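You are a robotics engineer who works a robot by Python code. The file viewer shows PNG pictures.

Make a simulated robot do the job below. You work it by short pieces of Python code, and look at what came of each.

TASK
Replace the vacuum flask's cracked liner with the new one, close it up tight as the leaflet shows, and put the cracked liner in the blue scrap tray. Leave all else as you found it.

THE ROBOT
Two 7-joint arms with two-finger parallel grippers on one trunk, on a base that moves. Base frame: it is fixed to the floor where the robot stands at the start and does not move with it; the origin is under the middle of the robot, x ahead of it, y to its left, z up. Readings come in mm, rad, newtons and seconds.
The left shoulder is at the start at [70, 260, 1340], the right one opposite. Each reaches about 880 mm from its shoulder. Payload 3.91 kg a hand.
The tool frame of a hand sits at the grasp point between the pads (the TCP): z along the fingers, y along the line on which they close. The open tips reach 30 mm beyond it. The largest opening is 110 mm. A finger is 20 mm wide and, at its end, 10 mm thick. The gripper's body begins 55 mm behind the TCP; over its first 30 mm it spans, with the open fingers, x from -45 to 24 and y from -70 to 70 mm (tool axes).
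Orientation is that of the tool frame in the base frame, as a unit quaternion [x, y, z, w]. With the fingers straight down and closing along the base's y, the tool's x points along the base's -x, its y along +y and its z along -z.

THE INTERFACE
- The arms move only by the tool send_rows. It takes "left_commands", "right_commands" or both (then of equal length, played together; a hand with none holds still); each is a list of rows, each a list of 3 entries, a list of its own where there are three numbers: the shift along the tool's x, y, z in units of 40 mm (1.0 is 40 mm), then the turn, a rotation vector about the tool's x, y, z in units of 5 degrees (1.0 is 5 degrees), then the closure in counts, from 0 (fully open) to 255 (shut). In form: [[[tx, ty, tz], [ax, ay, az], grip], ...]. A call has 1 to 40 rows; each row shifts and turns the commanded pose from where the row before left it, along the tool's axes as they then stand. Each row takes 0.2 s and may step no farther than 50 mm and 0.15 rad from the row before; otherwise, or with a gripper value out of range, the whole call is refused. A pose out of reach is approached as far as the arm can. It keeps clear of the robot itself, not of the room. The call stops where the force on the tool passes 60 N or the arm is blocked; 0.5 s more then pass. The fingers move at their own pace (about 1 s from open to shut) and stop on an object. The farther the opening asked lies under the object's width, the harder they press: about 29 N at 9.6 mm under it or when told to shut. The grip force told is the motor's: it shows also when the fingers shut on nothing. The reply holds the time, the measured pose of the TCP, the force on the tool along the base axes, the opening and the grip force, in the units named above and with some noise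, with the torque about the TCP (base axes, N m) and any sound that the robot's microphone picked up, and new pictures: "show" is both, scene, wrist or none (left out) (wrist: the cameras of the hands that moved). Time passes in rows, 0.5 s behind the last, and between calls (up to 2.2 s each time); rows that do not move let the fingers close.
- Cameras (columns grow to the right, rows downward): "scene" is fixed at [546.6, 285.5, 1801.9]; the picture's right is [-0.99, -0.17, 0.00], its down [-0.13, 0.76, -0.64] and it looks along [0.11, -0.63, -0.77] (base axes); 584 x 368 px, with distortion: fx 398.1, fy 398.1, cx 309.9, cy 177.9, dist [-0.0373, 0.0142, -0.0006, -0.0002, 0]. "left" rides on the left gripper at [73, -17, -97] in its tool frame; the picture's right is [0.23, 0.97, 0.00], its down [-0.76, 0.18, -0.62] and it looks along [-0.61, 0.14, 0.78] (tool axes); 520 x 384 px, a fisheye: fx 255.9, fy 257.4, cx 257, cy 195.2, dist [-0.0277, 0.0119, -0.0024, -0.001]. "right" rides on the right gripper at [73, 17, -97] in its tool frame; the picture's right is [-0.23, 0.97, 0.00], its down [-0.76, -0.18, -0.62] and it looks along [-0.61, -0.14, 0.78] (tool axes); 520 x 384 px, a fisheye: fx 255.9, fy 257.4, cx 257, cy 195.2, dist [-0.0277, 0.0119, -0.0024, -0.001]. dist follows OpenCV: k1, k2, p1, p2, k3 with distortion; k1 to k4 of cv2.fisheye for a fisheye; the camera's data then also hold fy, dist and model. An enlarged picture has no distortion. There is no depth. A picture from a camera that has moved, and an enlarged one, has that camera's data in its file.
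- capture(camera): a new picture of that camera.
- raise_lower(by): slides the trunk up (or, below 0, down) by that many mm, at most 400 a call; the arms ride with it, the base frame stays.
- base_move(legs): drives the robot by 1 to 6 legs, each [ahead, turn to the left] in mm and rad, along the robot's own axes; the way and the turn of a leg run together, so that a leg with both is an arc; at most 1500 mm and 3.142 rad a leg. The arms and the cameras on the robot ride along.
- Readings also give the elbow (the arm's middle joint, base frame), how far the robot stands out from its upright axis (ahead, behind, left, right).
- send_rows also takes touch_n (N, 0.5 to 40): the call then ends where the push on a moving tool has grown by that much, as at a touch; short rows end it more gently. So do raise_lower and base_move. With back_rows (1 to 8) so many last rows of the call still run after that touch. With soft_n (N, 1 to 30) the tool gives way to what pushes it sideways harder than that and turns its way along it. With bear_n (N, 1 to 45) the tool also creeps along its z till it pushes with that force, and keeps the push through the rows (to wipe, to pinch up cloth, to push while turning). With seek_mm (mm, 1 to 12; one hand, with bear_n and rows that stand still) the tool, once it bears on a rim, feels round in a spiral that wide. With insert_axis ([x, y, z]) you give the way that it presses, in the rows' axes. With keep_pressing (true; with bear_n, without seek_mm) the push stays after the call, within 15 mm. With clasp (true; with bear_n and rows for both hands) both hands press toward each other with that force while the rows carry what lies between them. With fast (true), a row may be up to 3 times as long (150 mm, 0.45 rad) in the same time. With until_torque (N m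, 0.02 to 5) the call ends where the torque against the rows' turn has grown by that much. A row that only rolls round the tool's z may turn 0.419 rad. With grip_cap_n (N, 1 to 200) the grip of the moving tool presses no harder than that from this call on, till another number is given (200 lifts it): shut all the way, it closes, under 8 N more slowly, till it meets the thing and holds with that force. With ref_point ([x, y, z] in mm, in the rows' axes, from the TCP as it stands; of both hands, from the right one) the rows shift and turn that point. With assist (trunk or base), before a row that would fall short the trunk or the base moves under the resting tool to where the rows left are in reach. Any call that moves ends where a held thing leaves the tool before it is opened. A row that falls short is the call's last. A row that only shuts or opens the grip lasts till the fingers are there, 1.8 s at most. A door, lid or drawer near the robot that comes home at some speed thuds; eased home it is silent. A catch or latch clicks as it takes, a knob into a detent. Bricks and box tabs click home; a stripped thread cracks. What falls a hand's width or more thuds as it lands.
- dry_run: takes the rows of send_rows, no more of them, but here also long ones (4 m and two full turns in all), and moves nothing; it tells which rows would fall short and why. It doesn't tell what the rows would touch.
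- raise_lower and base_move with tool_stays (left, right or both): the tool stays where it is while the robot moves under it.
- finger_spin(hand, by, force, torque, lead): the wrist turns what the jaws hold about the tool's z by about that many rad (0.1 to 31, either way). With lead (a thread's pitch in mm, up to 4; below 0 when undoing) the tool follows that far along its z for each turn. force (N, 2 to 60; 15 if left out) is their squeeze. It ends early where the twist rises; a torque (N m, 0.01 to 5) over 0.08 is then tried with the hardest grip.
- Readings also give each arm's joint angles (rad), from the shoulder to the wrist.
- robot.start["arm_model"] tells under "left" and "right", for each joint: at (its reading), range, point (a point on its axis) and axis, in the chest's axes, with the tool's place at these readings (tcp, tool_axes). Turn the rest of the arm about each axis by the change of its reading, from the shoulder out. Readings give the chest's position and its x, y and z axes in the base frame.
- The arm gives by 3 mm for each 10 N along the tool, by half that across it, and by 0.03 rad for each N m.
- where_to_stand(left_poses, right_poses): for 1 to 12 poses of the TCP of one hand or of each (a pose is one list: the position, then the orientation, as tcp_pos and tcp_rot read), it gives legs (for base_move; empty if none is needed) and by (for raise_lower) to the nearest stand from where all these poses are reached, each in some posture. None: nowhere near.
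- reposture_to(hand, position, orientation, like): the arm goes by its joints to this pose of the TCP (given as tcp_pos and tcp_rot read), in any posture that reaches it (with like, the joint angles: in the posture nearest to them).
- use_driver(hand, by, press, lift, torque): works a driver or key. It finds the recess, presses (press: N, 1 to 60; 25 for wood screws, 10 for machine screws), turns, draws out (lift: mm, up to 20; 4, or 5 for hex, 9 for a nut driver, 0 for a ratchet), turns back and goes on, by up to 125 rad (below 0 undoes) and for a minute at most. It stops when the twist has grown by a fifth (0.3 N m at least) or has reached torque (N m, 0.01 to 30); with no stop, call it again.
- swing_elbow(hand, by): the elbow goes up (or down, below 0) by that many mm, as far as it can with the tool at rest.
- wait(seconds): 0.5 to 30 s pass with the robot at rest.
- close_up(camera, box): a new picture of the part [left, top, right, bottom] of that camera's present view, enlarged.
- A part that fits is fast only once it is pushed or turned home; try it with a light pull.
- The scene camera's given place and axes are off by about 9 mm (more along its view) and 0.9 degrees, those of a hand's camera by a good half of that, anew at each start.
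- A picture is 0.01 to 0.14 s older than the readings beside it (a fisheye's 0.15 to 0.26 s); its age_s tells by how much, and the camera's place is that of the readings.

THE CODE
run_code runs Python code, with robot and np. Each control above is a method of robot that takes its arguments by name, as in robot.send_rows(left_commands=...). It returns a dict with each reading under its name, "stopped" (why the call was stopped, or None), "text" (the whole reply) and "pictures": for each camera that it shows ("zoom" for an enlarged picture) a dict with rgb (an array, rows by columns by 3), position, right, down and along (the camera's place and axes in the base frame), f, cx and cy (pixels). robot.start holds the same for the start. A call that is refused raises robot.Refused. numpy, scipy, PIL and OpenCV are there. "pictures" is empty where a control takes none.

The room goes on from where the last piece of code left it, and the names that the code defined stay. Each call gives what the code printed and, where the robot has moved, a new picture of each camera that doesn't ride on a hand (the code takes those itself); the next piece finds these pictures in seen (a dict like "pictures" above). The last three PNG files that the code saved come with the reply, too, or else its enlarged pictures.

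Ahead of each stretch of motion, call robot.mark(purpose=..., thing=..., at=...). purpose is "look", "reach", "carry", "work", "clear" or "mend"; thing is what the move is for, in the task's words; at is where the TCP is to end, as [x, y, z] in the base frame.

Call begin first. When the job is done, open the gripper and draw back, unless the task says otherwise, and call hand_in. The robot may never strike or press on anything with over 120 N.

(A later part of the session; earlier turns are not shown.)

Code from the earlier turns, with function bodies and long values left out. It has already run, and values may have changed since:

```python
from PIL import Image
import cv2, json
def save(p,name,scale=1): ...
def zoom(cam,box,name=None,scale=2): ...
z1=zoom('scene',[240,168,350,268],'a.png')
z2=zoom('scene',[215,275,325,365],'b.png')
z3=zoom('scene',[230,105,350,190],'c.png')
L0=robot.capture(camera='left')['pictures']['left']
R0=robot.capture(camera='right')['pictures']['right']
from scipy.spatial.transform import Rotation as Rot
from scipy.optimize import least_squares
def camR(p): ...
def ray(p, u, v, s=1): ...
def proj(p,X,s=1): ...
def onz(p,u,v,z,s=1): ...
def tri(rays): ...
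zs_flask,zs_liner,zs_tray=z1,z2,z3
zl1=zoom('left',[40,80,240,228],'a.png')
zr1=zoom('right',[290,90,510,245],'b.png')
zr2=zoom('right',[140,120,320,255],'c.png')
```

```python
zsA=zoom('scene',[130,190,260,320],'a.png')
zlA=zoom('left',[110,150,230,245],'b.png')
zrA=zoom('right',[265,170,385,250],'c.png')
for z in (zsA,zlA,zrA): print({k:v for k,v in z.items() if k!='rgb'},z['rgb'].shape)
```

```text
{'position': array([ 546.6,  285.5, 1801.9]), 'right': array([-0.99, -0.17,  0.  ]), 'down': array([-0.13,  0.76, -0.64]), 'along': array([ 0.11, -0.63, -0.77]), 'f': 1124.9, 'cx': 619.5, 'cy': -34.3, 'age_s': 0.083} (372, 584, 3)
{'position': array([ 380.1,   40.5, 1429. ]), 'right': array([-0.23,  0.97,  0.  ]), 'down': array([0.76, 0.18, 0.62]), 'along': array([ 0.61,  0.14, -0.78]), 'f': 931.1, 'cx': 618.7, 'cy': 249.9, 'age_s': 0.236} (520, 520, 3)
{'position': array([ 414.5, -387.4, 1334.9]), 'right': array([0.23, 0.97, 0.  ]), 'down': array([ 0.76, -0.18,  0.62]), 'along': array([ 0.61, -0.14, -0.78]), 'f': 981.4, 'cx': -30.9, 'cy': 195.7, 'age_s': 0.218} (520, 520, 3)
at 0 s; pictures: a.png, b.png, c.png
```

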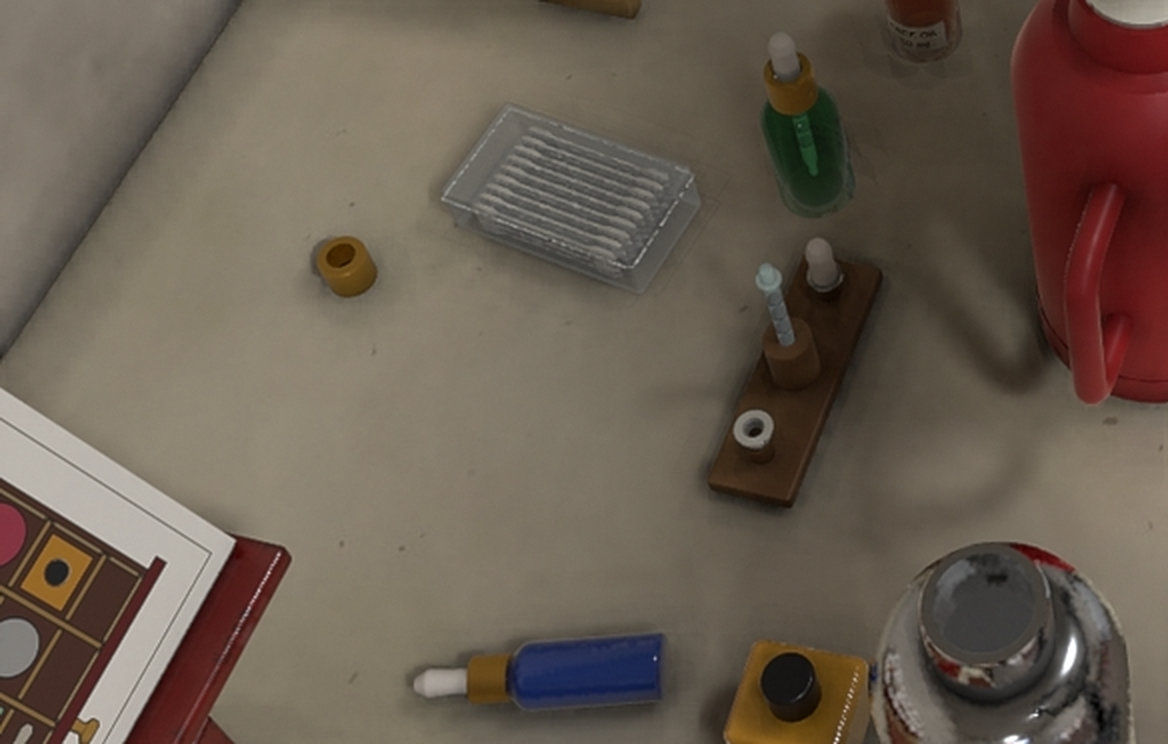

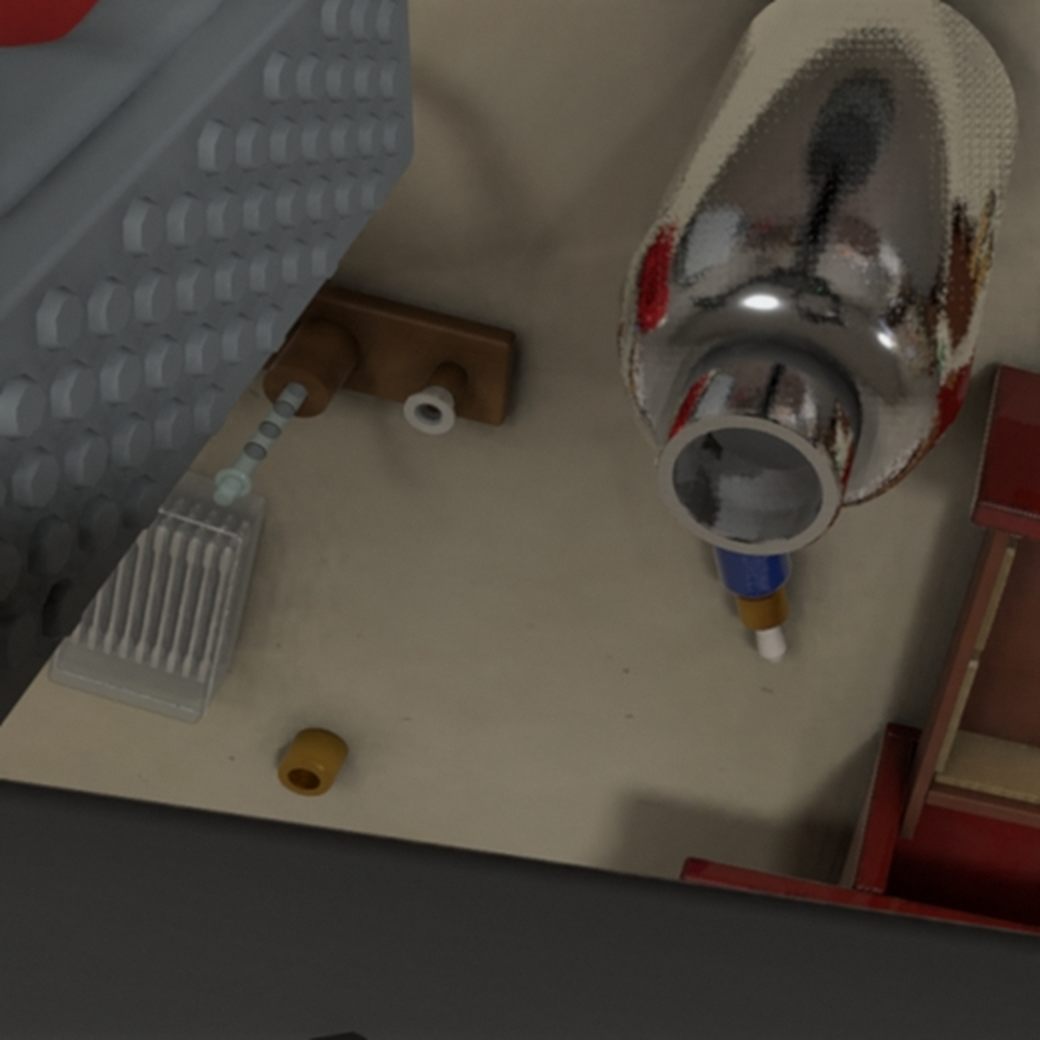

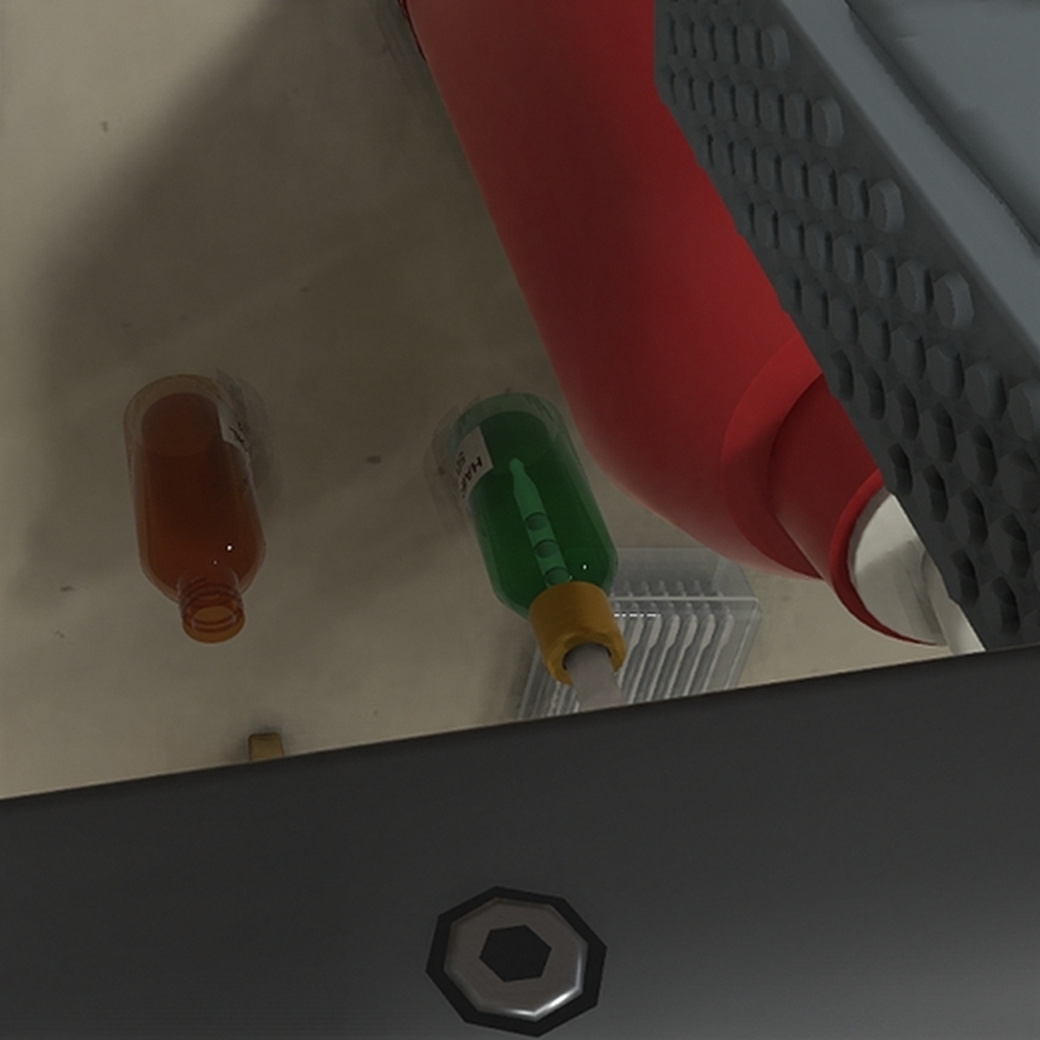

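```python
CAL={'scene':np.zeros(6),'left':np.zeros(6),'right':np.zeros(6)}
def tag(p,c): p['cam']=c; return p
for p in (zs_flask,zs_liner,zs_tray,zsA): tag(p,'scene')
for p in (zl1,zlA,L0): tag(p,'left')
for p in (zr1,zr2,zrA,R0): tag(p,'right')
def orth(R):
    U,_,Vt=np.linalg.svd(R); return U@Vt
def cor(p,cal=None):
    c=(cal or CAL)[p['cam']]; R=orth(camR(p)); q=dict(p)
    q['position']=np.array(p['position'],float)+R@c[:3]
    R2=R@Rot.from_rotvec(np.radians(c[3:])).as_matrix()
    q['right'],q['down'],q['along']=R2.T
    return q
feats={
'mouth':(0,[(zs_liner,545,175),(zlA,749,486),(zr1,779,594)]),
'ycap':(0,[(zsA,341,254),(zlA,304,779)]),
'wring':(0,[(zsA,753,429),(zlA,429,411)]),
'pip':(0,[(zsA,766,268),(zlA,228,493)]),
'btip':(0,[(zsA,414,685),(zlA,773,659)]),
's1':(1,[(zsA,402,548),(zlA,626,671)]),
's2':(1,[(zsA,342,543),(zlA,629,716)]),
's3':(1,[(zsA,353,677),(zlA,767,690)]),
's4':(1,[(zsA,374,350),(zlA,407,719)]),
's5':(1,[(zsA,352,204),(zlA,232,758)]),
'otop':(0,[(zs_flask,260,63),(zrA,213,620)]),
's6':(1,[(zs_tray,98,224),(zr2,418,853)]),
's7':(1,[(zs_tray,988,592),(zr2,425,184),(zl1,70,213)]),
's8':(1,[(zs_flask,795,147),(zr2,617,226),(zl1,217,300)]),
's9':(1,[(zs_flask,155,97),(zrA,67,589)]),
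'bcap':(0,[(zs_liner,263,283),(zr1,434,587)]),
'flower':(0,[(zs_flask,712,483),(zl1,521,446)]),
'c1':(0,[(zsA,711,484),(zlA,503,422)]),
'c2':(0,[(zsA,793,500),(zlA,515,335)]),
's10':(1,[(zs_tray,1043,408),(zr2,186,211)]),
's11':(1,[(zs_tray,1056,427),(zr2,202,192)]),
}
def bundle(feats,extra=None,verbose=True):
    names=list(feats)
    X0=[tri([ray(cor(p),u,v,2) for p,u,v in feats[n][1]])[0] for n in names]
    def unpack(x): return {'scene':x[:6],'left':x[6:12],'right':x[12:18]},x[18],x[19:].reshape(-1,3)
    def res(x):
        cal,zt,X=unpack(x); r=[]
        r+=list(cal['scene']/np.array([5,5,9,.6,.6,.6]))
        for c in('left','right'): r+=list(cal[c]/np.array([3,3,4,.35,.35,.35]))
        for n,P in zip(names,X):
            for p,u,v in feats[n][1]:
                e=(proj(cor(p,cal),P,2)[0]-[u,v]); r+=list(e/(2*p['f'])/0.0012)
            if feats[n][0]: r.append((P[2]-zt)/0.3)
        if extra: r+=list(extra(cal,zt,dict(zip(names,X))))
        return np.array(r)
    x0=np.r_[CAL['scene'],CAL['left'],CAL['right'],835,np.ravel(X0)]
    s=least_squares(res,x0,loss='soft_l1')
    cal,zt,X=unpack(s.x)
    if verbose:
        print(cal,zt)
        for n,P in zip(names,X): print(n,P,[np.round(proj(cor(p,cal),P,2)[0]-[u,v],1).tolist() for p,u,v in feats[n][1]])
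    return cal,zt,dict(zip(names,X))
cal,zt,XX=bundle(feats)
```

```text
{'scene': array([ 1.55, -0.24,  2.32, -0.16,  0.58,  0.88]), 'left': array([ 0.9 ,  0.15,  6.23, -0.21, -0.  , -0.18]), 'right': array([-0.98,  0.67, -3.29,  0.01,  0.07, -0.14])} 849.3682178094747
mouth [ 677.75   -8.62 1076.11] [[0.8, -1.1], [0.7, -0.4], [-0.0, 0.1]]
ycap [1060.35 -215.85  870.04] [[-0.0, 0.6], [-0.3, 0.1]]
wring [ 834.87 -152.02  880.53] [[-0.1, -1.1], [0.5, -0.2]]
pip [ 830.1  -194.39  946.45] [[-0.1, 3.9], [-1.1, 0.3]]
btip [948.93 -23.8  861.86] [[-0.2, -1.4], [0.9, -0.3]]
s1 [983.29 -86.13 849.37] [[-0.1, -0.3], [0.2, -0.1]]
s2 [1010.75  -84.17  849.37] [[-0.1, 0.1], [-0.1, -0.1]]
s3 [981.15 -26.69 849.36] [[0.4, 0.1], [-0.0, 0.4]]
s4 [1035.   -178.75  849.38] [[-0.5, 0.7], [-0.5, -0.3]]
s5 [1078.41 -255.57  849.38] [[-0.5, 0.1], [-0.1, -0.4]]
otop [ 818.63 -401.65  941.54] [[-0.0, -0.0], [0.0, -0.0]]
s6 [ 955.42 -669.1   849.34] [[2.9, -1.5], [0.4, 0.5]]
s7 [ 588.38 -530.66  849.34] [[-0.2, -0.0], [0.6, 0.1], [-0.3, -0.0]]
s8 [ 620.58 -464.95  849.43] [[-1.0, -1.6], [-1.2, -1.0], [0.5, 0.3]]
s9 [ 886.59 -451.67  849.35] [[0.8, -1.7], [0.6, 0.1]]
bcap [782.35 -36.16 900.16] [[-0.6, -0.6], [0.0, -0.1]]
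flower [ 620.55 -234.83  956.27] [[0.0, -0.4], [0.0, -0.0]]
c1 [ 853.01 -133.36  857.37] [[-0.0, -0.5], [0.2, -0.1]]
c2 [ 814.09 -130.16  854.45] [[0.3, 4.9], [-1.5, 0.4]]
s10 [ 577.69 -623.66  849.37] [[0.2, 1.0], [-0.1, 0.1]]
s11 [ 572.05 -614.33  849.38] [[-0.3, 1.5], [-0.2, 0.1]]
at 0 s; pictures: none, as the robot has not moved
```

```python
CAL=cal; ZT=849.5
def T(*obs): return tri([ray(cor(p),u,v,2) for p,u,v in obs])
def Z(p,u,v,z): return onz(cor(p),u,v,z,2)
print('stopper',T((zs_flask,567,90),(zl1,272,660)))
def fitcircle(obs,z=None,x0=None,r=None):
    # obs: list (p,u,v); horizontal circle
    def res(x):
        zz=z if z is not None else x[3]
        rr=r if r is not None else x[2]
        return [np.linalg.norm(Z(p,u,v,zz)[:2]-x[:2])-rr for p,u,v in obs]
    s=least_squares(res,x0); return s.x,np.round(s.fun,1)
print('base',fitcircle([(zs_flask,*q) for q in [(450,622),(470,645),(535,684),(590,692),(650,681),(700,655),(735,615)]]+[(zl1,*q) for q in [(500,371),(535,363),(580,372),(620,400),(648,437)]]+[(zr1,*q) for q in [(65,490),(85,452),(140,427),(190,440)]],z=ZT+1,x0=[680,-270,55]))
print('mouth',fitcircle([(zs_liner,*q) for q in [(455,180),(480,115),(550,89),(615,115),(636,170),(605,240),(540,262),(480,240)]]+[(zlA,*q) for q in [(660,480),(690,430),(745,417),(810,440),(840,495),(810,543),(760,556),(690,533)]]+[(zr1,*q) for q in [(721,613),(750,575),(805,556),(831,573),(800,615),(750,631)]],x0=[678,-8,22,1076]))
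```

```text
stopper (array([ 670.24, -269.19, 1111.96]), [0.0, 0.0])
base (array([ 669.74, -264.39,   58.  ]), array([ 0.6, -0.1, -0.2, -0.1, -0. ,  0.9,  1.3,  0.4, -0.6,  0.1, -0.7, -0.8, -0.8,  0.8, -1. ,  0.2]))
mouth (array([ 678.62,   -8.89,   21.81, 1075.6 ]), array([-1.4, -0.4, -1. , -0.3, -0. ,  0.6, -0.6, -1. , -0.9, -1.7, -1. , -0.1, -0.2, -0.6, -0.1,  0.2,  0.1,  3.9,  1.1, -1.5,  3.9,  1.2]))
at 0 s; pictures: none, as the robot has not moved
```

```python
from PIL import ImageDraw
def overlay(p,circles,name,s=2,pts=None,crop=None,col=(0,255,0),bright=1.3):
    im=Image.fromarray(np.clip(p['rgb']*bright,0,255).astype(np.uint8)); im=im.resize((im.width*s,im.height*s),Image.LANCZOS); d=ImageDraw.Draw(im)
    q=cor(p); a=np.linspace(0,2*np.pi,90)
    for (x,y,z,r) in circles:
        uv=proj(q,np.stack([x+r*np.cos(a),y+r*np.sin(a),z+0*a],1),s)
        for u,v in uv: d.point((u,v),fill=col); d.point((u+1,v),fill=col)
    for P in (pts or []):
        u,v=proj(q,P,s)[0]; d.line((u-6,v,u+6,v),fill=(255,255,0)); d.line((u,v-6,u,v+6),fill=(255,255,0))
    if crop: im=im.crop(crop)
    im.save(name)
# tangent-ray distances to a vertical axis
def raxis(p,u,v,c):
    o,d=ray(cor(p),u,v,2); t=((np.array(c)-o[:2])@d[:2])/(d[:2]@d[:2]); P=o+t*d
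    n=np.array([-d[1],d[0]])/np.linalg.norm(d[:2])
    return round(float((P[:2]-c)@n),1),round(float(P[2]),1)
c=[670,-266]
for p,pts in [(zs_flask,[(397,270),(408,380),(420,470),(431,560),(756,270),(753,400),(751,530)]),(zrA,[(430,65),(490,215),(545,350)]),(zr1,[(68,530),(95,600),(120,655)]),(zl1,[(300,470),(380,428),(460,392)])]:
    print([raxis(p,u,v,c) for u,v in pts])
print('cap flange',fitcircle([(zs_flask,*q) for q in [(487,130),(497,165),(530,190),(570,197),(615,187),(645,160),(653,125),(640,95),(500,97)]]+[(zrA,*q) for q in [(882,488),(853,535),(852,580),(885,625),(930,642)]]+[(zl1,*q) for q in [(238,620),(255,597),(290,592),(330,607),(355,632)]],x0=[670,-266,27,1092]))
print('cap top',fitcircle([(zs_flask,*q) for q in [(513,95),(525,62),(565,48),(605,60),(622,92)]]+[(zl1,*q) for q in [(228,655),(245,683),(280,695)]],x0=[670,-266,17,1110]))
```

```text
[(57.0, 1037.6), (58.3, 975.5), (58.4, 919.4), (58.9, 858.4), (-58.4, 1026.4), (-58.4, 950.7), (-58.8, 865.2)]
[(-56.2, 890.9), (-56.2, 960.7), (-56.1, 1011.9)]
[(-56.4, 860.4), (-57.1, 966.0), (-55.3, 1029.1)]
[(-58.7, 1027.3), (-59.2, 968.7), (-57.3, 898.5)]
cap flange (array([ 668.78, -264.86,   25.7 , 1097.22]), array([-0.1, -0.3, -0.6, -0.9, -0.5, -0.6, -0.6, -0.3,  0.4, -0.2, -0.4, -0.6,  0.1,  0.8,  0.9, -0.9,  1.2,  2.3,  0.2]))
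cap top (array([ 669.05, -264.23,   16.  , 1119.35]), array([ 0.3,  0.3, -0.6, -0.6,  0.5, -0.2,  1.6, -1.4]))
at 0 s; pictures: none, as the robot has not moved
```

```python
print('edge scene',[Z(zs_flask,u,v,ZT) for u,v in [(953,10),(865,370),(778,735)]],[Z(zs_liner,u,v,ZT) for u,v in [(978,10),(802,735)]])
print('edge right (top)',[Z(zr2,u,v,ZT) for u,v in [(0,182),(500,112),(1030,40)]])
print('edge right (low)',[Z(zr2,u,v,ZT-25) for u,v in [(0,163),(500,93),(1030,20)]])
C=np.array([669.5,-264.7])
def oncyl(p,u,v,r,c=None):
    c=C if c is None else np.array(c)
    o,d=ray(cor(p),u,v,2); a=d[:2]@d[:2]; b=2*(o[:2]-c)@d[:2]; cc=(o[:2]-c)@(o[:2]-c)-r*r
    t=(-b-np.sqrt(b*b-4*a*cc))/(2*a); return o+t*d
print('seam',oncyl(zs_flask,600,663,58),oncyl(zs_flask,680,640,58),'bottom',oncyl(zs_flask,600,692,58),oncyl(zs_flask,690,662,58))
print('seam L',oncyl(zl1,545,375,58),oncyl(zl1,548,363,58))
h1=oncyl(zs_flask,522,415,58); h2=oncyl(zs_flask,535,590,58); print('handle roots',h1,h2,np.degrees(np.arctan2(*(h1[:2]-C)[::-1])),np.degrees(np.arctan2(*(h2[:2]-C)[::-1])))
zsH=tag(zoom('scene',[262,205,322,268],'a.png'),'scene')
zrH=tag(zoom('right',[365,130,435,195],'b.png'),'right')
zlH=tag(zoom('left',[85,88,155,140],'c.png'),'left')
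```

```text
edge scene [array([ 563.17, -547.84,  849.5 ]), array([ 579.13, -359.37,  849.5 ]), array([ 591.76, -201.22,  849.5 ])] [array([ 595.65, -173.59,  849.5 ]), array([613.85,  46.38, 849.5 ])]
edge right (top) [array([ 551.03, -686.57,  849.5 ]), array([ 568.57, -494.68,  849.5 ]), array([ 586.74, -304.25,  849.5 ])]
edge right (low) [array([ 551.11, -697.68,  824.5 ]), array([ 569.6 , -497.87,  824.5 ]), array([ 588.4 , -299.44,  824.5 ])]
seam [ 656.12 -208.27  871.13] [ 629.92 -222.31  869.48] bottom [ 656.67 -208.14  849.93] [ 626.88 -225.36  848.74]
seam L [ 611.59 -261.46  872.17] [ 611.71 -269.57  851.67]
handle roots [ 676.29 -207.1  1026.44] [ 677.   -207.19  918.29] 83.28196107924285 82.56746167369568
at 0 s; pictures: a.png, b.png, c.png
```

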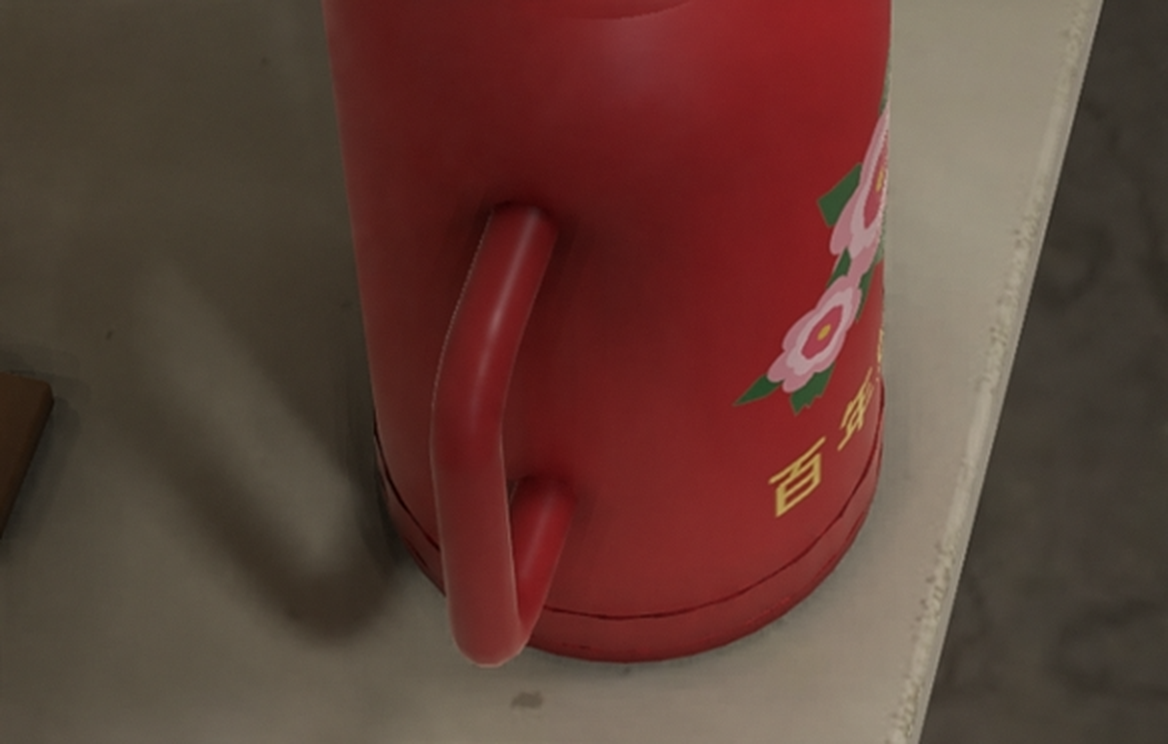

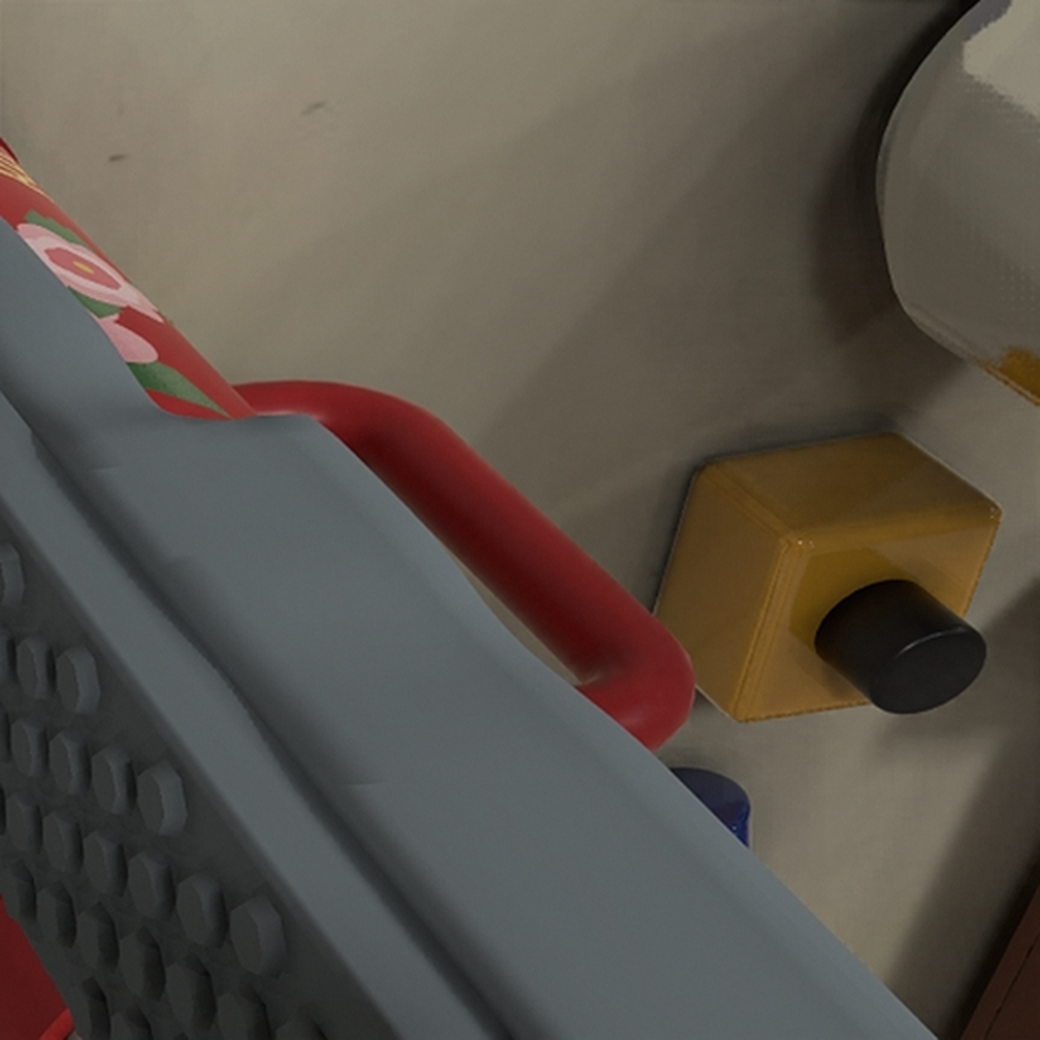

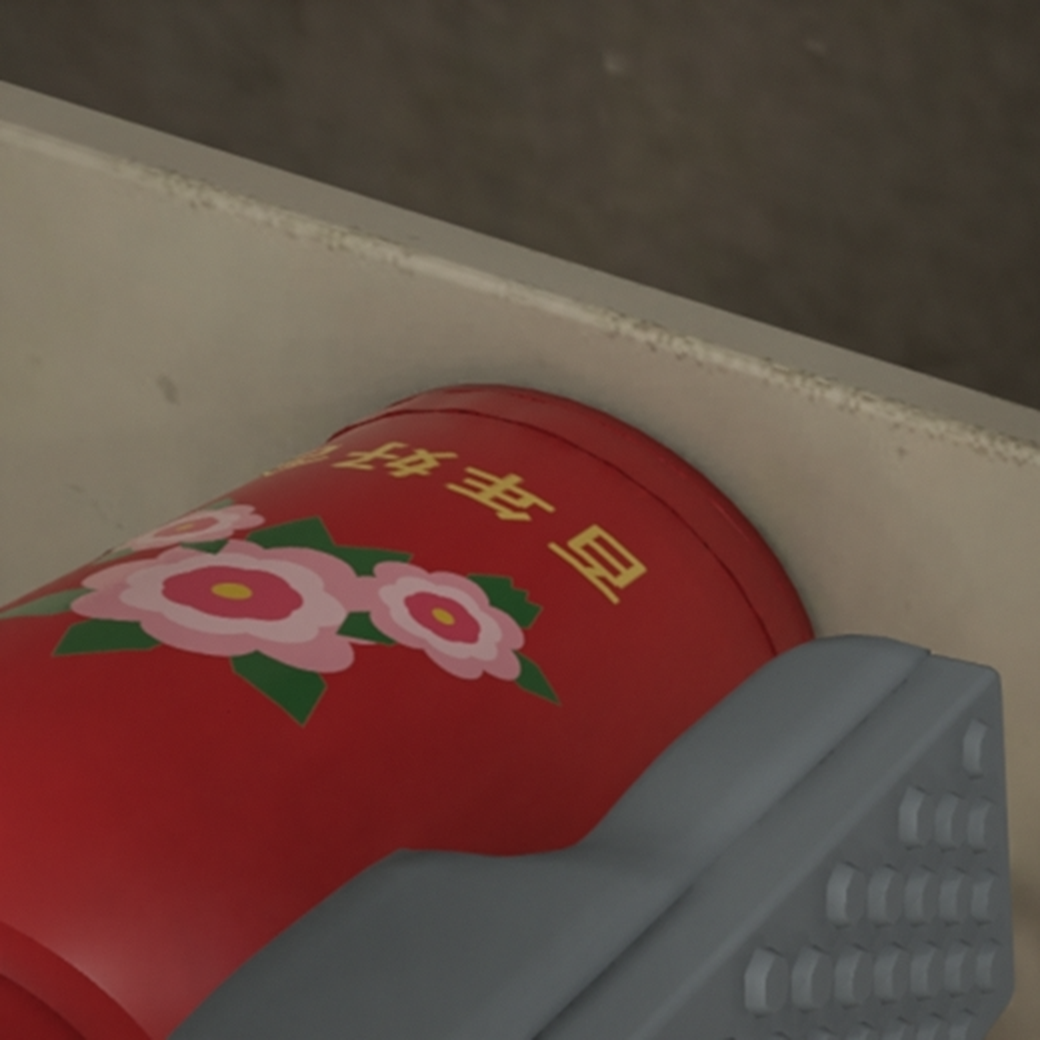

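```python
def onplane(p,u,v,az,c=None):
    c=C if c is None else np.array(c)
    o,d=ray(cor(p),u,v,2); e=np.array([np.cos(np.radians(az)),np.sin(np.radians(az))]); n=np.array([-e[1],e[0]])
    t=((c-o[:2])@n)/(d[:2]@n); P=o+t*d; return round(float((P[:2]-c)@e),1),round(float(P[2]),1)
print('handle centreline',[onplane(zrH,u,v,83) for u,v in [(290,410),(385,440),(520,560),(630,665),(640,715)]])
print('handle outline',[onplane(zrH,u,v,83) for u,v in [(300,380),(435,420),(550,525),(685,660),(670,740)]])
print('neck sil',[raxis(zs_flask,u,v,C) for u,v in [(478,130),(472,185),(661,125),(671,185),(513,100),(520,135),(622,95),(621,125)]])
print('neck top',fitcircle([(zs_flask,*q) for q in [(478,130),(485,100),(661,125),(650,95)]]+[(zrA,*q) for q in [(875,470),(838,520),(831,565),(850,612),(890,636)]]+[(zl1,*q) for q in [(235,610),(250,585)]],x0=[670,-266,29,1092]))
print('neck bottom',fitcircle([(zs_flask,*q) for q in [(472,190),(490,230),(530,255),(575,262),(625,248),(660,218)]]+[(zrA,*q) for q in [(818,378),(780,425),(770,480),(790,535)]]+[(zl1,*q) for q in [(262,580),(300,560),(350,567),(400,603)]],x0=[670,-266,29,1072]))
print('shoulder ring',fitcircle([(zs_flask,*q) for q in [(450,190),(470,245),(520,280),(575,286),(640,268),(688,215)]]+[(zrA,*q) for q in [(795,335),(745,390),(722,450),(735,520)]]+[(zl1,*q) for q in [(275,565),(320,546),(370,560),(410,590)]],x0=[670,-266,38,1062]))
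CL=np.array([678.3,-8.8])
print('liner',[raxis(zs_liner,u,v,CL) for u,v in [(385,300),(410,400),(455,540),(752,260),(762,380),(770,470)]])
print('liner L',[raxis(zlA,u,v,CL) for u,v in [(622,320),(690,150),(745,30),(1015,130),(990,270),(970,370),(680,410),(858,440)]])
print('liner R',[raxis(zr1,u,v,CL) for u,v in [(545,393),(640,422),(720,452),(460,515),(540,575),(600,604),(690,605),(780,540)]])
for a,b in [((400,108),(250,782)),((167,300),(527,829)),((738,630),(650,388)),((958,398),(293,312))]:
    print(T((zs_tray,*a),(zr2,*b)))
print('rim', [Z(zr2,u,v,887) for u,v in [(284,340),(247,750),(270,794),(500,832),(540,800),(655,420),(620,370),(325,307)]])
```

```text
handle centreline [(85.1, 919.3), (95.8, 933.4), (97.8, 976.7), (98.2, 1009.4), (92.6, 1022.7)]
handle outline [(91.7, 908.3), (107.2, 928.0), (107.8, 966.8), (106.6, 1009.4), (93.3, 1029.6)]
neck sil [(27.3, 1102.4), (30.7, 1075.9), (-28.2, 1099.9), (-31.0, 1070.1), (16.1, 1114.7), (14.8, 1097.7), (-16.6, 1114.2), (-16.0, 1099.8)]
neck top (array([ 668.83, -264.12,   28.9 , 1096.25]), array([-0.5,  1.3, -1. ,  0. , -0. ,  0. , -0.4, -0.2, -0.5,  0. ,  1.3]))
neck bottom (array([ 668.97, -264.29,   31.67, 1074.55]), array([-0.4, -0.1, -0.1,  0.2, -0.3, -0.5,  0. ,  0.4, -0.4, -0.1,  1.3, -1.6,  0.6,  1. ]))
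shoulder ring (array([ 670.99, -264.77,   36.45, 1066.86]), array([ 0.2, -0.6, -0.1, -0.3,  0.8,  2.3, -0.1,  0.2,  0.4,  1. , -2.2, -1.2, -0.1, -0.4]))
liner [(43.1, 1042.5), (45.1, 978.5), (45.8, 869.7), (-46.2, 1008.5), (-45.6, 925.0), (-45.2, 853.0)]
liner L [(-42.0, 1036.9), (-45.0, 952.6), (-45.8, 874.7), (44.7, 873.3), (45.7, 959.8), (45.7, 1010.8), (-21.2, 1058.1), (21.8, 1047.9)]
liner R [(42.4, 880.1), (45.7, 950.8), (45.6, 999.8), (-45.6, 905.2), (-48.7, 986.8), (-43.9, 1026.4), (-21.8, 1055.7), (20.7, 1055.2)]
(array([ 839.15, -705.47,  892.18]), [0.3, 0.3])
(array([ 899.13, -584.17,  896.47]), [1.2, 1.2])
(array([ 668.16, -462.4 ,  894.49]), [0.1, 0.1])
(array([ 606.98, -581.28,  894.78]), [0.1, 0.1])
rim [array([ 620.64, -592.81,  887.  ]), array([ 822.69, -700.73,  887.  ]), array([ 854.13, -702.95,  887.  ]), array([ 907.22, -601.36,  887.  ]), array([ 888.83, -574.54,  887.  ]), array([ 686.92, -465.24,  887.  ]), array([ 662.02, -472.83,  887.  ]), array([ 611.27, -572.38,  887.  ])]
at 0 s; pictures: none, as the robot has not moved
```

```python
AM=robot.start['arm_model']
def fk(h,q,pts=False):
    m=AM[h]; R=np.eye(3); t=np.zeros(3); P=[]
    for i in range(7):
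        a=np.array(m['axis'][i]); a=a/np.linalg.norm(a); p=np.array(m['point'][i])
        P.append(R@p+t)
        Ri=Rot.from_rotvec(a*(q[i]-m['at'][i])).as_matrix()
        t=t+R@(p-Ri@p); R=R@Ri
    out=(R@np.array(m['tcp'])+t, R@orth(np.array(m['tool_axes']).T))
    return out+(np.array(P),) if pts else out
def Rdown(yaw=0):  # fingers down; yaw 0: tool x to -x
    return Rot.from_euler('z',yaw,degrees=True).as_matrix()@np.array([[-1,0,0],[0,1,0],[0,0,-1.]])
def Rside(yaw=0,pitch=0): # fingers ahead, camera up (tool x up), pitch down
    z=np.array([np.cos(np.radians(pitch)),0,-np.sin(np.radians(pitch))]); x=np.array([np.sin(np.radians(pitch)),0,np.cos(np.radians(pitch))])
    return Rot.from_euler('z',yaw,degrees=True).as_matrix()@np.stack([x,np.cross(z,x),z],1)
print(Rside(0,0),Rside(0,90))
def ik(h,p,R,q0,w=8):
    rg=np.array(AM[h]['range']); mid=rg.mean(1); half=(rg[:,1]-rg[:,0])/2
    def res(q):
        P,Q=fk(h,q); return np.r_[P-p,200*Rot.from_matrix(Q@R.T).as_rotvec(),0.3*w*((q-mid)/half)**3]
    s=least_squares(res,np.clip(q0,rg[:,0]+1e-3,rg[:,1]-1e-3),bounds=(rg[:,0],rg[:,1]),max_nfev=60)
    return s.x,np.linalg.norm(s.fun[:6]),np.min(np.minimum(s.x-rg[:,0],rg[:,1]-s.x)[:6])
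def torobot(st,p,R):
    x,y,th,zc=st; Rz=Rot.from_euler('z',-th,degrees=True).as_matrix()
    return Rz@(np.array(p,float)-[x,y,zc]),Rz@R
S0=seen['scene'] if 'seen' in globals() and seen else robot.start['pictures']['scene']
S0=tag(dict(robot.start['pictures']['scene']),'scene')
print('drawers floor corner',onz(cor(S0),409,190,0),'top corner',[onz(cor(S0),450,47,z) for z in (700,800,900)])
print('cooler',onz(cor(S0),356,180,0))
print('robot base rim',[onz(cor(S0),470,352,z) for z in (200,300,400)])
```

```text
[[ 0.  0.  1.]
 [ 0. -1.  0.]
 [ 1.  0.  0.]] [[ 1.  0.  0.]
 [ 0. -1.  0.]
 [ 0.  0. -1.]]
drawers floor corner [  198.02 -1189.05     0.  ] top corner [array([  122.37, -1561.94,   700.  ]), array([  160.82, -1394.2 ,   800.  ]), array([  199.26, -1226.47,   900.  ])]
cooler [  505.2  -1217.94     0.  ]
robot base rim [array([   5.07, -256.87,  200.  ]), array([  38.83, -223.09,  300.  ]), array([  72.6 , -189.32,  400.  ])]
at 0 s; pictures: none, as the robot has not moved
```

```python
import time
def dirv(a): return np.array([np.cos(np.radians(a)),np.sin(np.radians(a)),0])
Cf=np.array([669.2,-264.4,0]); Cl=np.array([678.3,-8.8,0])
keyR=[(Cf-52*dirv(-5)+[0,0,860],Rside(-5)),(Cf-120*dirv(-5)+[0,0,880],Rside(-5)),(Cf-18*dirv(-5)+[0,0,1110],Rside(-5)),(np.array([612,-400,862]),Rside(-5)),
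      (np.array([753,-583,912]),Rside(-28,90)),(Cl-10*dirv(10)+[0,0,970],Rside(10))]
keyL=[(Cf+[0,0,1106],Rdown()),(Cf+[0,0,1400],Rdown()),(np.array([762,-115,925]),Rdown())]
def score(st):
    out=[]
    for h,keys in(('right',keyR),('left',keyL)):
        q=np.array(AM[h]['at']); 
        for p,R in keys:
            pp,RR=torobot(st,p,R); best=None
            for q7 in (0.,):
                q0=q.copy(); q0[6]=q7
                if h=='left':
                    # free roll
                    P,Q=fk(h,q0); 
                qq,e,m=ik(h,pp,RR,q0)
                if best is None or (e<1.5,m)>(best[1]<1.5,best[2]): best=(qq,e,m)
            q=best[0]; out.append((round(best[1],1),round(best[2],2),round(q[3],2)))
    return out
keyL=[(p,Rdown(180)) for p,R in keyL]
t=time.time()
for st in [(150,-33,-25,1340),(150,-100,-25,1280),(150,-150,-20,1280),(150,-200,-10,1280),(170,-150,-30,1250)]:
    print(st); print('  ',[tuple(float(v) for v in o) for o in score(st)])
print(time.time()-t)
```

```text
(150, -33, -25, 1340)
   [(314.5, 0.0, 2.25), (290.3, 0.0, 2.35), (162.9, 0.0, 2.29), (262.6, 0.0, 2.12), (229.8, 0.0, 1.6), (381.4, 0.0, 2.35), (0.0, 0.31, 1.3), (0.1, 0.03, 1.04), (0.0, 0.36, 1.23)]
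(150, -100, -25, 1280)
   [(304.5, 0.0, 2.32), (282.0, 0.0, 2.43), (171.1, 0.0, 2.35), (240.3, 0.0, 2.21), (201.3, 0.0, 1.65), (396.2, 0.0, 2.39), (0.0, 0.38, 1.59), (1.1, 0.0, 1.09), (0.0, 0.35, 1.53)]
(150, -150, -20, 1280)
   [(311.9, 0.0, 2.35), (294.3, 0.0, 2.47), (179.8, 0.0, 2.39), (243.5, 0.0, 2.27), (174.0, 0.0, 1.67), (407.5, 0.0, 2.38), (0.0, 0.39, 1.65), (0.1, 0.03, 1.19), (0.0, 0.35, 1.52)]
(150, -200, -10, 1280)
   [(303.9, 0.0, 2.38), (295.0, 0.0, 2.5), (170.4, 0.0, 2.44), (236.6, 0.0, 2.34), (117.7, 0.0, 1.67), (393.2, 0.0, 2.35), (0.0, 0.39, 1.58), (0.1, 0.04, 1.15), (0.0, 0.36, 1.37)]
(170, -150, -30, 1250)
   [(326.9, 0.0, 2.4), (302.7, 0.0, 2.5), (208.7, 0.0, 2.4), (252.8, 0.0, 2.29), (218.5, 0.0, 1.76), (438.1, 0.0, 2.45), (0.0, 0.37, 1.92), (0.1, 0.01, 1.35), (0.0, 0.32, 1.85)]
2.647280216217041
at 0 s; pictures: none, as the robot has not moved
```

```python
rng=np.random.default_rng(0)
def ikall(h,p,R,n=25):
    rg=np.array(AM[h]['range']); sols=[]
    for i in range(n):
        q,e,m=ik(h,p,R,rng.uniform(rg[:,0],rg[:,1]))
        if e<1.5 and not any(np.abs(q-s[0]).max()<0.15 for s in sols): sols.append((q,m))
    return sorted(sols,key=lambda s:-s[1])
st=(150,-150,-20,1280)
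for p,R in keyR:
    print(p)
    for q,m in ikall('right',*torobot(st,p,R)): print('   ',q,round(m,2),'elbow',fk('right',q,True)[2][3])
print(fk('right',robot.start['right_joint angles']),fk('right',np.zeros(7),True))
```

```text
[ 617.4  -259.87  860.  ]
    [ 0.25  0.01 -1.41  1.38  1.11 -0.15 -2.89] 0.36 elbow [ 167.51 -233.86 -365.89]
    [-0.16 -0.23 -0.62  1.5   0.33  0.16  2.9 ] 0.17 elbow [  37.58 -154.94 -363.38]
    [ 1.09 -0.29 -2.44  1.41 -0.97 -1.92  0.16] 0.08 elbow [ 375.54 -131.61 -184.97]
[ 549.66 -253.94  880.  ]
    [-0.3  -0.13 -0.74  1.71  0.42  0.12  2.87] 0.27 elbow [ -17.86 -189.09 -362.5 ]
    [ 0.27  0.08 -1.68  1.59  1.39 -0.24 -3.  ] 0.07 elbow [ 167.88 -260.32 -366.72]
[ 651.27 -262.83 1110.  ]
    [ 0.26 -0.23 -1.04  2.02  1.01 -0.58  2.58] 0.18 elbow [ 178.97 -149.05 -346.27]
    [ 1.42  0.01 -1.83  2.04 -0.75 -1.89 -0.63] 0.12 elbow [ 442.81 -234.38  -66.23]
[ 612 -400  862]
    [ 0.3   0.33 -1.34  1.58  0.99 -0.19 -2.74] 0.47 elbow [ 183.99 -355.47 -349.19]
    [-0.17 -0.15 -0.21  1.66 -0.08  0.04  2.96] 0.25 elbow [  36.49 -195.95 -372.69]
    [ 1.19 -0.07 -2.57  1.56 -1.09 -1.99  0.45] 0.0 elbow [ 409.07 -216.42 -164.8 ]
[ 753 -583  912]
    [ 1.14 -0.01 -0.05  0.38 -0.7  -1.51 -2.28] 0.35 elbow [ 426.37 -255.98 -130.36]
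    [ 1.14 -0.16 -0.02  0.36  0.71 -1.49  2.73] 0.24 elbow [ 422.2  -197.93 -126.99]
[668.45 -10.54 970.  ]
(array([ 486.3 , -404.  , -101.35]), array([[-1.,  0., -0.],
       [ 0.,  1.,  0.],
       [ 0.,  0., -1.]])) (array([  70.06, -260.01, -877.94]), array([[-1., -0.,  0.],
       [-0.,  1., -0.],
       [-0., -0., -1.]]), array([[  69.8 , -187.6 ,    0.1 ],
       [  69.81, -259.9 ,    0.1 ],
       [  69.77, -259.88, -113.48],
       [ 100.9 , -259.92, -378.32],
       [  69.95, -259.99, -610.44],
       [  69.94, -259.99, -687.94],
       [  69.98, -259.98, -742.94]]))
at 0 s; pictures: none, as the robot has not moved
```

```python
def ik_fix(h,p,R,q0,j,val):
    idx=[i for i in range(7) if i!=j]
    def res(x):
        q=np.zeros(7); q[idx]=x; q[j]=val
        P,Q=fk(h,q); return np.r_[P-p,200*Rot.from_matrix(Q@R.T).as_rotvec()]
    s=least_squares(res,np.array(q0)[idx],max_nfev=40); q=np.zeros(7); q[idx]=s.x; q[j]=val
    return q,np.linalg.norm(s.fun)
def scan(h,st,p,R,q0):
    pp,RR=torobot(st,p,R); print(st,'target in chest',pp)
    for sgn in (-1,1):
        q=np.array(q0,float)
        for v in np.arange(0,8)*0.3*sgn+q0[2]:
            q2,e=ik_fix(h,pp,RR,q,2,v)
            if e>1: break
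            q=q2; print('   ',q,'elbow',fk(h,q,True)[2][3].round())
scan('right',(150,-150,-20,1280),*keyR[0],[0.25,0.01,-1.41,1.38,1.11,-0.15,-2.89])
scan('right',(130,-33,-28,1280),*keyR[0],[0.25,0.01,-1.41,1.38,1.11,-0.15,-2.89])
scan('right',(100,0,0,1340),*keyR[0],[0.25,0.01,-1.41,1.38,1.11,-0.15,-2.89])
```

```text
(150, -150, -20, 1280) target in chest [ 476.79   56.62 -420.  ]
    [ 0.25  0.01 -1.41  1.38  1.1  -0.15 -2.89] elbow [ 167. -234. -366.]
    [ 0.41  0.02 -1.71  1.32  1.33 -0.34 -2.75] elbow [ 217. -235. -349.]
    [ 0.56 -0.02 -2.01  1.26  1.52 -0.56 -2.64] elbow [ 260. -222. -327.]
    [ 0.69 -0.1  -2.31  1.18  1.7  -0.81 -2.55] elbow [ 291. -198. -302.]
    [ 0.78 -0.21 -2.61  1.09  1.89 -1.09 -2.5 ] elbow [ 308. -165. -280.]
    [ 0.81 -0.34 -2.91  0.96  2.11 -1.38 -2.52] elbow [ 307. -129. -266.]
    [ 0.72 -0.45 -3.21  0.62  2.52 -1.73 -2.82] elbow [ 271.  -96. -278.]
    [ 0.54 -0.45 -3.51  0.06  2.63 -2.19 -2.89] elbow [ 221. -104. -311.]
    [ 0.25  0.01 -1.41  1.38  1.1  -0.15 -2.89] elbow [ 167. -234. -366.]
    [ 0.08 -0.04 -1.11  1.44  0.85  0.   -3.06] elbow [ 114. -217. -375.]
    [-0.07 -0.14 -0.81  1.48  0.54  0.11 -3.25] elbow [  64. -184. -372.]
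    [-0.2  -0.29 -0.51  1.51  0.2   0.17 -3.46] elbow [  26. -137. -357.]
    [-0.27 -0.47 -0.21  1.51 -0.15  0.18 -3.68] elbow [  10.  -82. -330.]
    [-0.28 -0.65  0.09  1.49 -0.47  0.13 -3.88] elbow [  16.  -33. -300.]
    [-0.22 -0.8   0.39  1.46 -0.73  0.05 -4.04] elbow [  37.    3. -272.]
    [-0.12 -0.91  0.69  1.42 -0.93 -0.04 -4.17] elbow [  64.   27. -249.]
(130, -33, -28, 1280) target in chest [ 536.85   28.51 -420.  ]
    [ 0.4   0.15 -1.41  1.38  0.9  -0.18 -2.68] elbow [ 220. -287. -348.]
    [ 0.55  0.16 -1.71  1.33  1.09 -0.33 -2.52] elbow [ 265. -288. -325.]
    [ 0.7   0.12 -2.01  1.28  1.26 -0.51 -2.37] elbow [ 304. -277. -298.]
    [ 0.83  0.05 -2.31  1.23  1.41 -0.72 -2.23] elbow [ 335. -255. -271.]
    [ 0.93 -0.06 -2.61  1.18  1.54 -0.95 -2.1 ] elbow [ 357. -223. -245.]
    [ 1.01 -0.18 -2.91  1.13  1.65 -1.21 -1.97] elbow [ 367. -185. -224.]
    [ 1.05 -0.31 -3.21  1.1   1.73 -1.47 -1.82] elbow [ 367. -146. -207.]
    [ 0.4   0.15 -1.41  1.38  0.9  -0.18 -2.68] elbow [ 220. -287. -348.]
    [ 0.24  0.1  -1.11  1.42  0.67 -0.06 -2.86] elbow [ 174. -271. -365.]
    [ 0.1   0.01 -0.81  1.45  0.4   0.02 -3.05] elbow [ 129. -240. -374.]
    [-0.01 -0.13 -0.51  1.47  0.11  0.06 -3.26] elbow [  93. -194. -373.]
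    [-0.08 -0.31 -0.21  1.46 -0.2   0.06 -3.47] elbow [  73. -139. -360.]
    [-0.09 -0.48  0.09  1.44 -0.48  0.   -3.68] elbow [  72.  -86. -338.]
    [-0.04 -0.64  0.39  1.41 -0.72 -0.09 -3.86] elbow [  86.  -44. -312.]
    [ 0.05 -0.76  0.69  1.37 -0.92 -0.19 -4.01] elbow [ 109.  -14. -287.]
(100, 0, 0, 1340) target in chest [ 517.4  -259.87 -480.  ]
    [ 0.28  0.47 -1.41  1.33  1.3  -0.23 -2.44] elbow [ 171. -402. -337.]
    [ 0.42  0.47 -1.71  1.28  1.47 -0.4  -2.35] elbow [ 208. -403. -323.]
    [ 0.55  0.44 -2.01  1.22  1.62 -0.59 -2.27] elbow [ 243. -394. -310.]
    [ 0.66  0.37 -2.31  1.15  1.78 -0.81 -2.22] elbow [ 274. -375. -298.]
    [ 0.73  0.27 -2.61  1.06  1.96 -1.05 -2.19] elbow [ 297. -347. -291.]
    [ 0.76  0.16 -2.91  0.91  2.19 -1.34 -2.25] elbow [ 305. -312. -294.]
    [ 0.59  0.02 -3.21  0.31  2.71 -1.89 -2.67] elbow [ 255. -271. -331.]
    [ 0.5   0.05 -3.51 -0.08  2.54 -2.29 -2.43] elbow [ 225. -291. -345.]
    [ 0.28  0.47 -1.41  1.33  1.3  -0.23 -2.44] elbow [ 171. -402. -337.]
    [ 0.14  0.43 -1.11  1.38  1.11 -0.08 -2.55] elbow [ 132. -391. -351.]
    [ 0.01  0.35 -0.81  1.43  0.89  0.05 -2.69] elbow [  95. -367. -363.]
    [-0.1   0.23 -0.51  1.47  0.62  0.15 -2.85] elbow [  61. -330. -373.]
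    [-0.16  0.07 -0.21  1.5   0.31  0.22 -3.04] elbow [  39. -279. -378.]
    [-0.17 -0.11  0.09  1.51 -0.02  0.24 -3.23] elbow [  36. -223. -376.]
    [-0.13 -0.27  0.39  1.5  -0.34  0.21 -3.43] elbow [  51. -170. -368.]
    [-0.04 -0.4   0.69  1.47 -0.63  0.15 -3.6 ] elbow [  80. -129. -356.]
at 0 s; pictures: none, as the robot has not moved
```

```python
def ikm(h,p,R,q0):
    rg=np.array(AM[h]['range']); 
    def res(q):
        P,Q=fk(h,q); m=np.minimum(q-rg[:,0],rg[:,1]-q)
        return np.r_[P-p,200*Rot.from_matrix(Q@R.T).as_rotvec(),0.5*np.exp(-m/0.25)]
    s=least_squares(res,q0,max_nfev=60); q=s.x
    return q,np.linalg.norm(s.fun[:6]),np.min(np.minimum(q-rg[:,0],rg[:,1]-q))
def keys(yh=2):
    kR=[('hold',Cf-52*dirv(yh)+[0,0,860],Rside(yh,2)),('pre',Cf-110*dirv(yh)+[0,0,880],Rside(yh,2)),('ring',Cf-18*dirv(yh)+[0,0,1115],Rside(yh,10)),('park',np.array([612,-400,862]),Rside(-5)),
      ('new',Cl-10*dirv(35)+[0,0,970],Rside(35)),('tray',np.array([745,-579,912]),Rside(-28,90))]
    kL=[('neck',Cf+[0,0,1106],Rdown()),('up',Cf+[0,0,1385],Rdown()),('stop',np.array([762,-115,925]),Rdown())]
    return kR,kL
def score(st,yh=2,v=False):
    kR,kL=keys(yh); o=[]
    for n,p,R in kR:
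        q,e,m=ikm('right',*torobot(st,p,R),np.array([0.4,0.15,-1.41,1.38,0.9,-0.18,-2.68]) if n!='tray' else np.array([1.14,-0.01,-0.3,0.5,-0.4,-1.51,-2.28]))
        o.append('%s %.0f/%.2f'%(n,e,m))
        if v: print(n,q,fk('right',q,True)[2][3].round())
    for n,p,R in kL:
        q0=np.array(AM['left']['at']); q0[6]=0
        q,e,m=ikm('left',*torobot(st,p,Rdown(150)),q0)
        o.append('%s %.0f/%.2f'%(n,e,m))
        if v: print(n,q,fk('left',q,True)[2][3].round())
    return '  '.join(o)
for st in [(210,-70,-20,1340),(210,-70,-20,1270),(170,-100,-15,1300),(200,-130,-15,1340),(170,-170,-15,1300),(200,-60,-10,1340),(230,-60,-15,1340),(150,-35,-25,1340)]:
    print(st,score(st))
```

```text
(210, -70, -20, 1340) hold 0/0.34  pre 0/0.22  ring 1/-0.48  park 0/0.45  new 0/0.41  tray 0/0.49  neck 0/0.28  up 0/0.20  stop 0/0.44
(210, -70, -20, 1270) hold 0/0.19  pre 0/0.03  ring 3/-0.51  park 0/0.33  new 0/0.42  tray 0/0.21  neck 0/0.28  up 0/0.11  stop 0/0.42
(170, -100, -15, 1300) hold 0/0.25  pre 0/0.10  ring 6/-0.68  park 0/0.35  new 0/0.39  tray 0/0.37  neck 0/0.25  up 0/0.08  stop 0/0.42
(200, -130, -15, 1340) hold 0/0.27  pre 0/0.13  ring 4/-0.69  park 0/0.34  new 0/0.32  tray 0/0.26  neck 0/0.32  up 0/0.26  stop 0/0.44
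(170, -170, -15, 1300) hold 0/0.20  pre 0/0.03  ring 8/-0.77  park 0/0.24  new 0/0.21  tray 0/0.19  neck 0/0.43  up 0/0.28  stop 0/0.42
(200, -60, -10, 1340) hold 0/0.30  pre 0/0.18  ring 1/-0.51  park 0/0.42  new 0/0.44  tray 0/0.29  neck 0/0.03  up 0/-0.04  stop 0/0.36
(230, -60, -15, 1340) hold 0/0.29  pre 0/0.17  ring 0/-0.34  park 0/0.41  new 0/0.41  tray 0/0.25  neck 0/0.14  up 0/0.08  stop 0/0.43
(150, -35, -25, 1340) hold 0/0.53  pre 0/0.39  ring 0/0.38  park 0/0.61  new 0/0.36  tray 36/-0.06  neck 0/0.31  up 0/0.11  stop 0/0.43
at 0 s; pictures: none, as the robot has not moved
```

```python
zh=tag(zoom('scene',[340,0,480,140]),'scene'); zh2=tag(zoom('scene',[370,190,560,368]),'scene')
def handgrid(p,pos,R,name):
    im=Image.fromarray(np.clip(p['rgb']*2.0,0,255).astype(np.uint8)); im=im.resize((im.width*2,im.height*2),Image.LANCZOS); d=ImageDraw.Draw(im); q=cor(p)
    for x in range(-100,101,50):
        for z in range(-250,51,50):
            u,v=proj(q,pos+R@[x,0,z],2)[0]; d.ellipse((u-2,v-2,u+2,v+2),fill=(255,255,0)); d.text((u+3,v),'%d,%d'%(x,z),fill=(0,255,0))
    for x in(-10,10):
        for y in(-55,55):
            u,v=proj(q,pos+R@[x,y,30],2)[0]; d.ellipse((u-2,v-2,u+2,v+2),fill=(255,0,0))
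    im.save(name)
handgrid(zh,np.array(robot.start['right_tcp_pos']),Rdown(),'a.png')
handgrid(zh2,np.array(robot.start['left_tcp_pos']),Rdown(),'b.png')
```

```text
at 0 s; pictures: a.png, b.png
```

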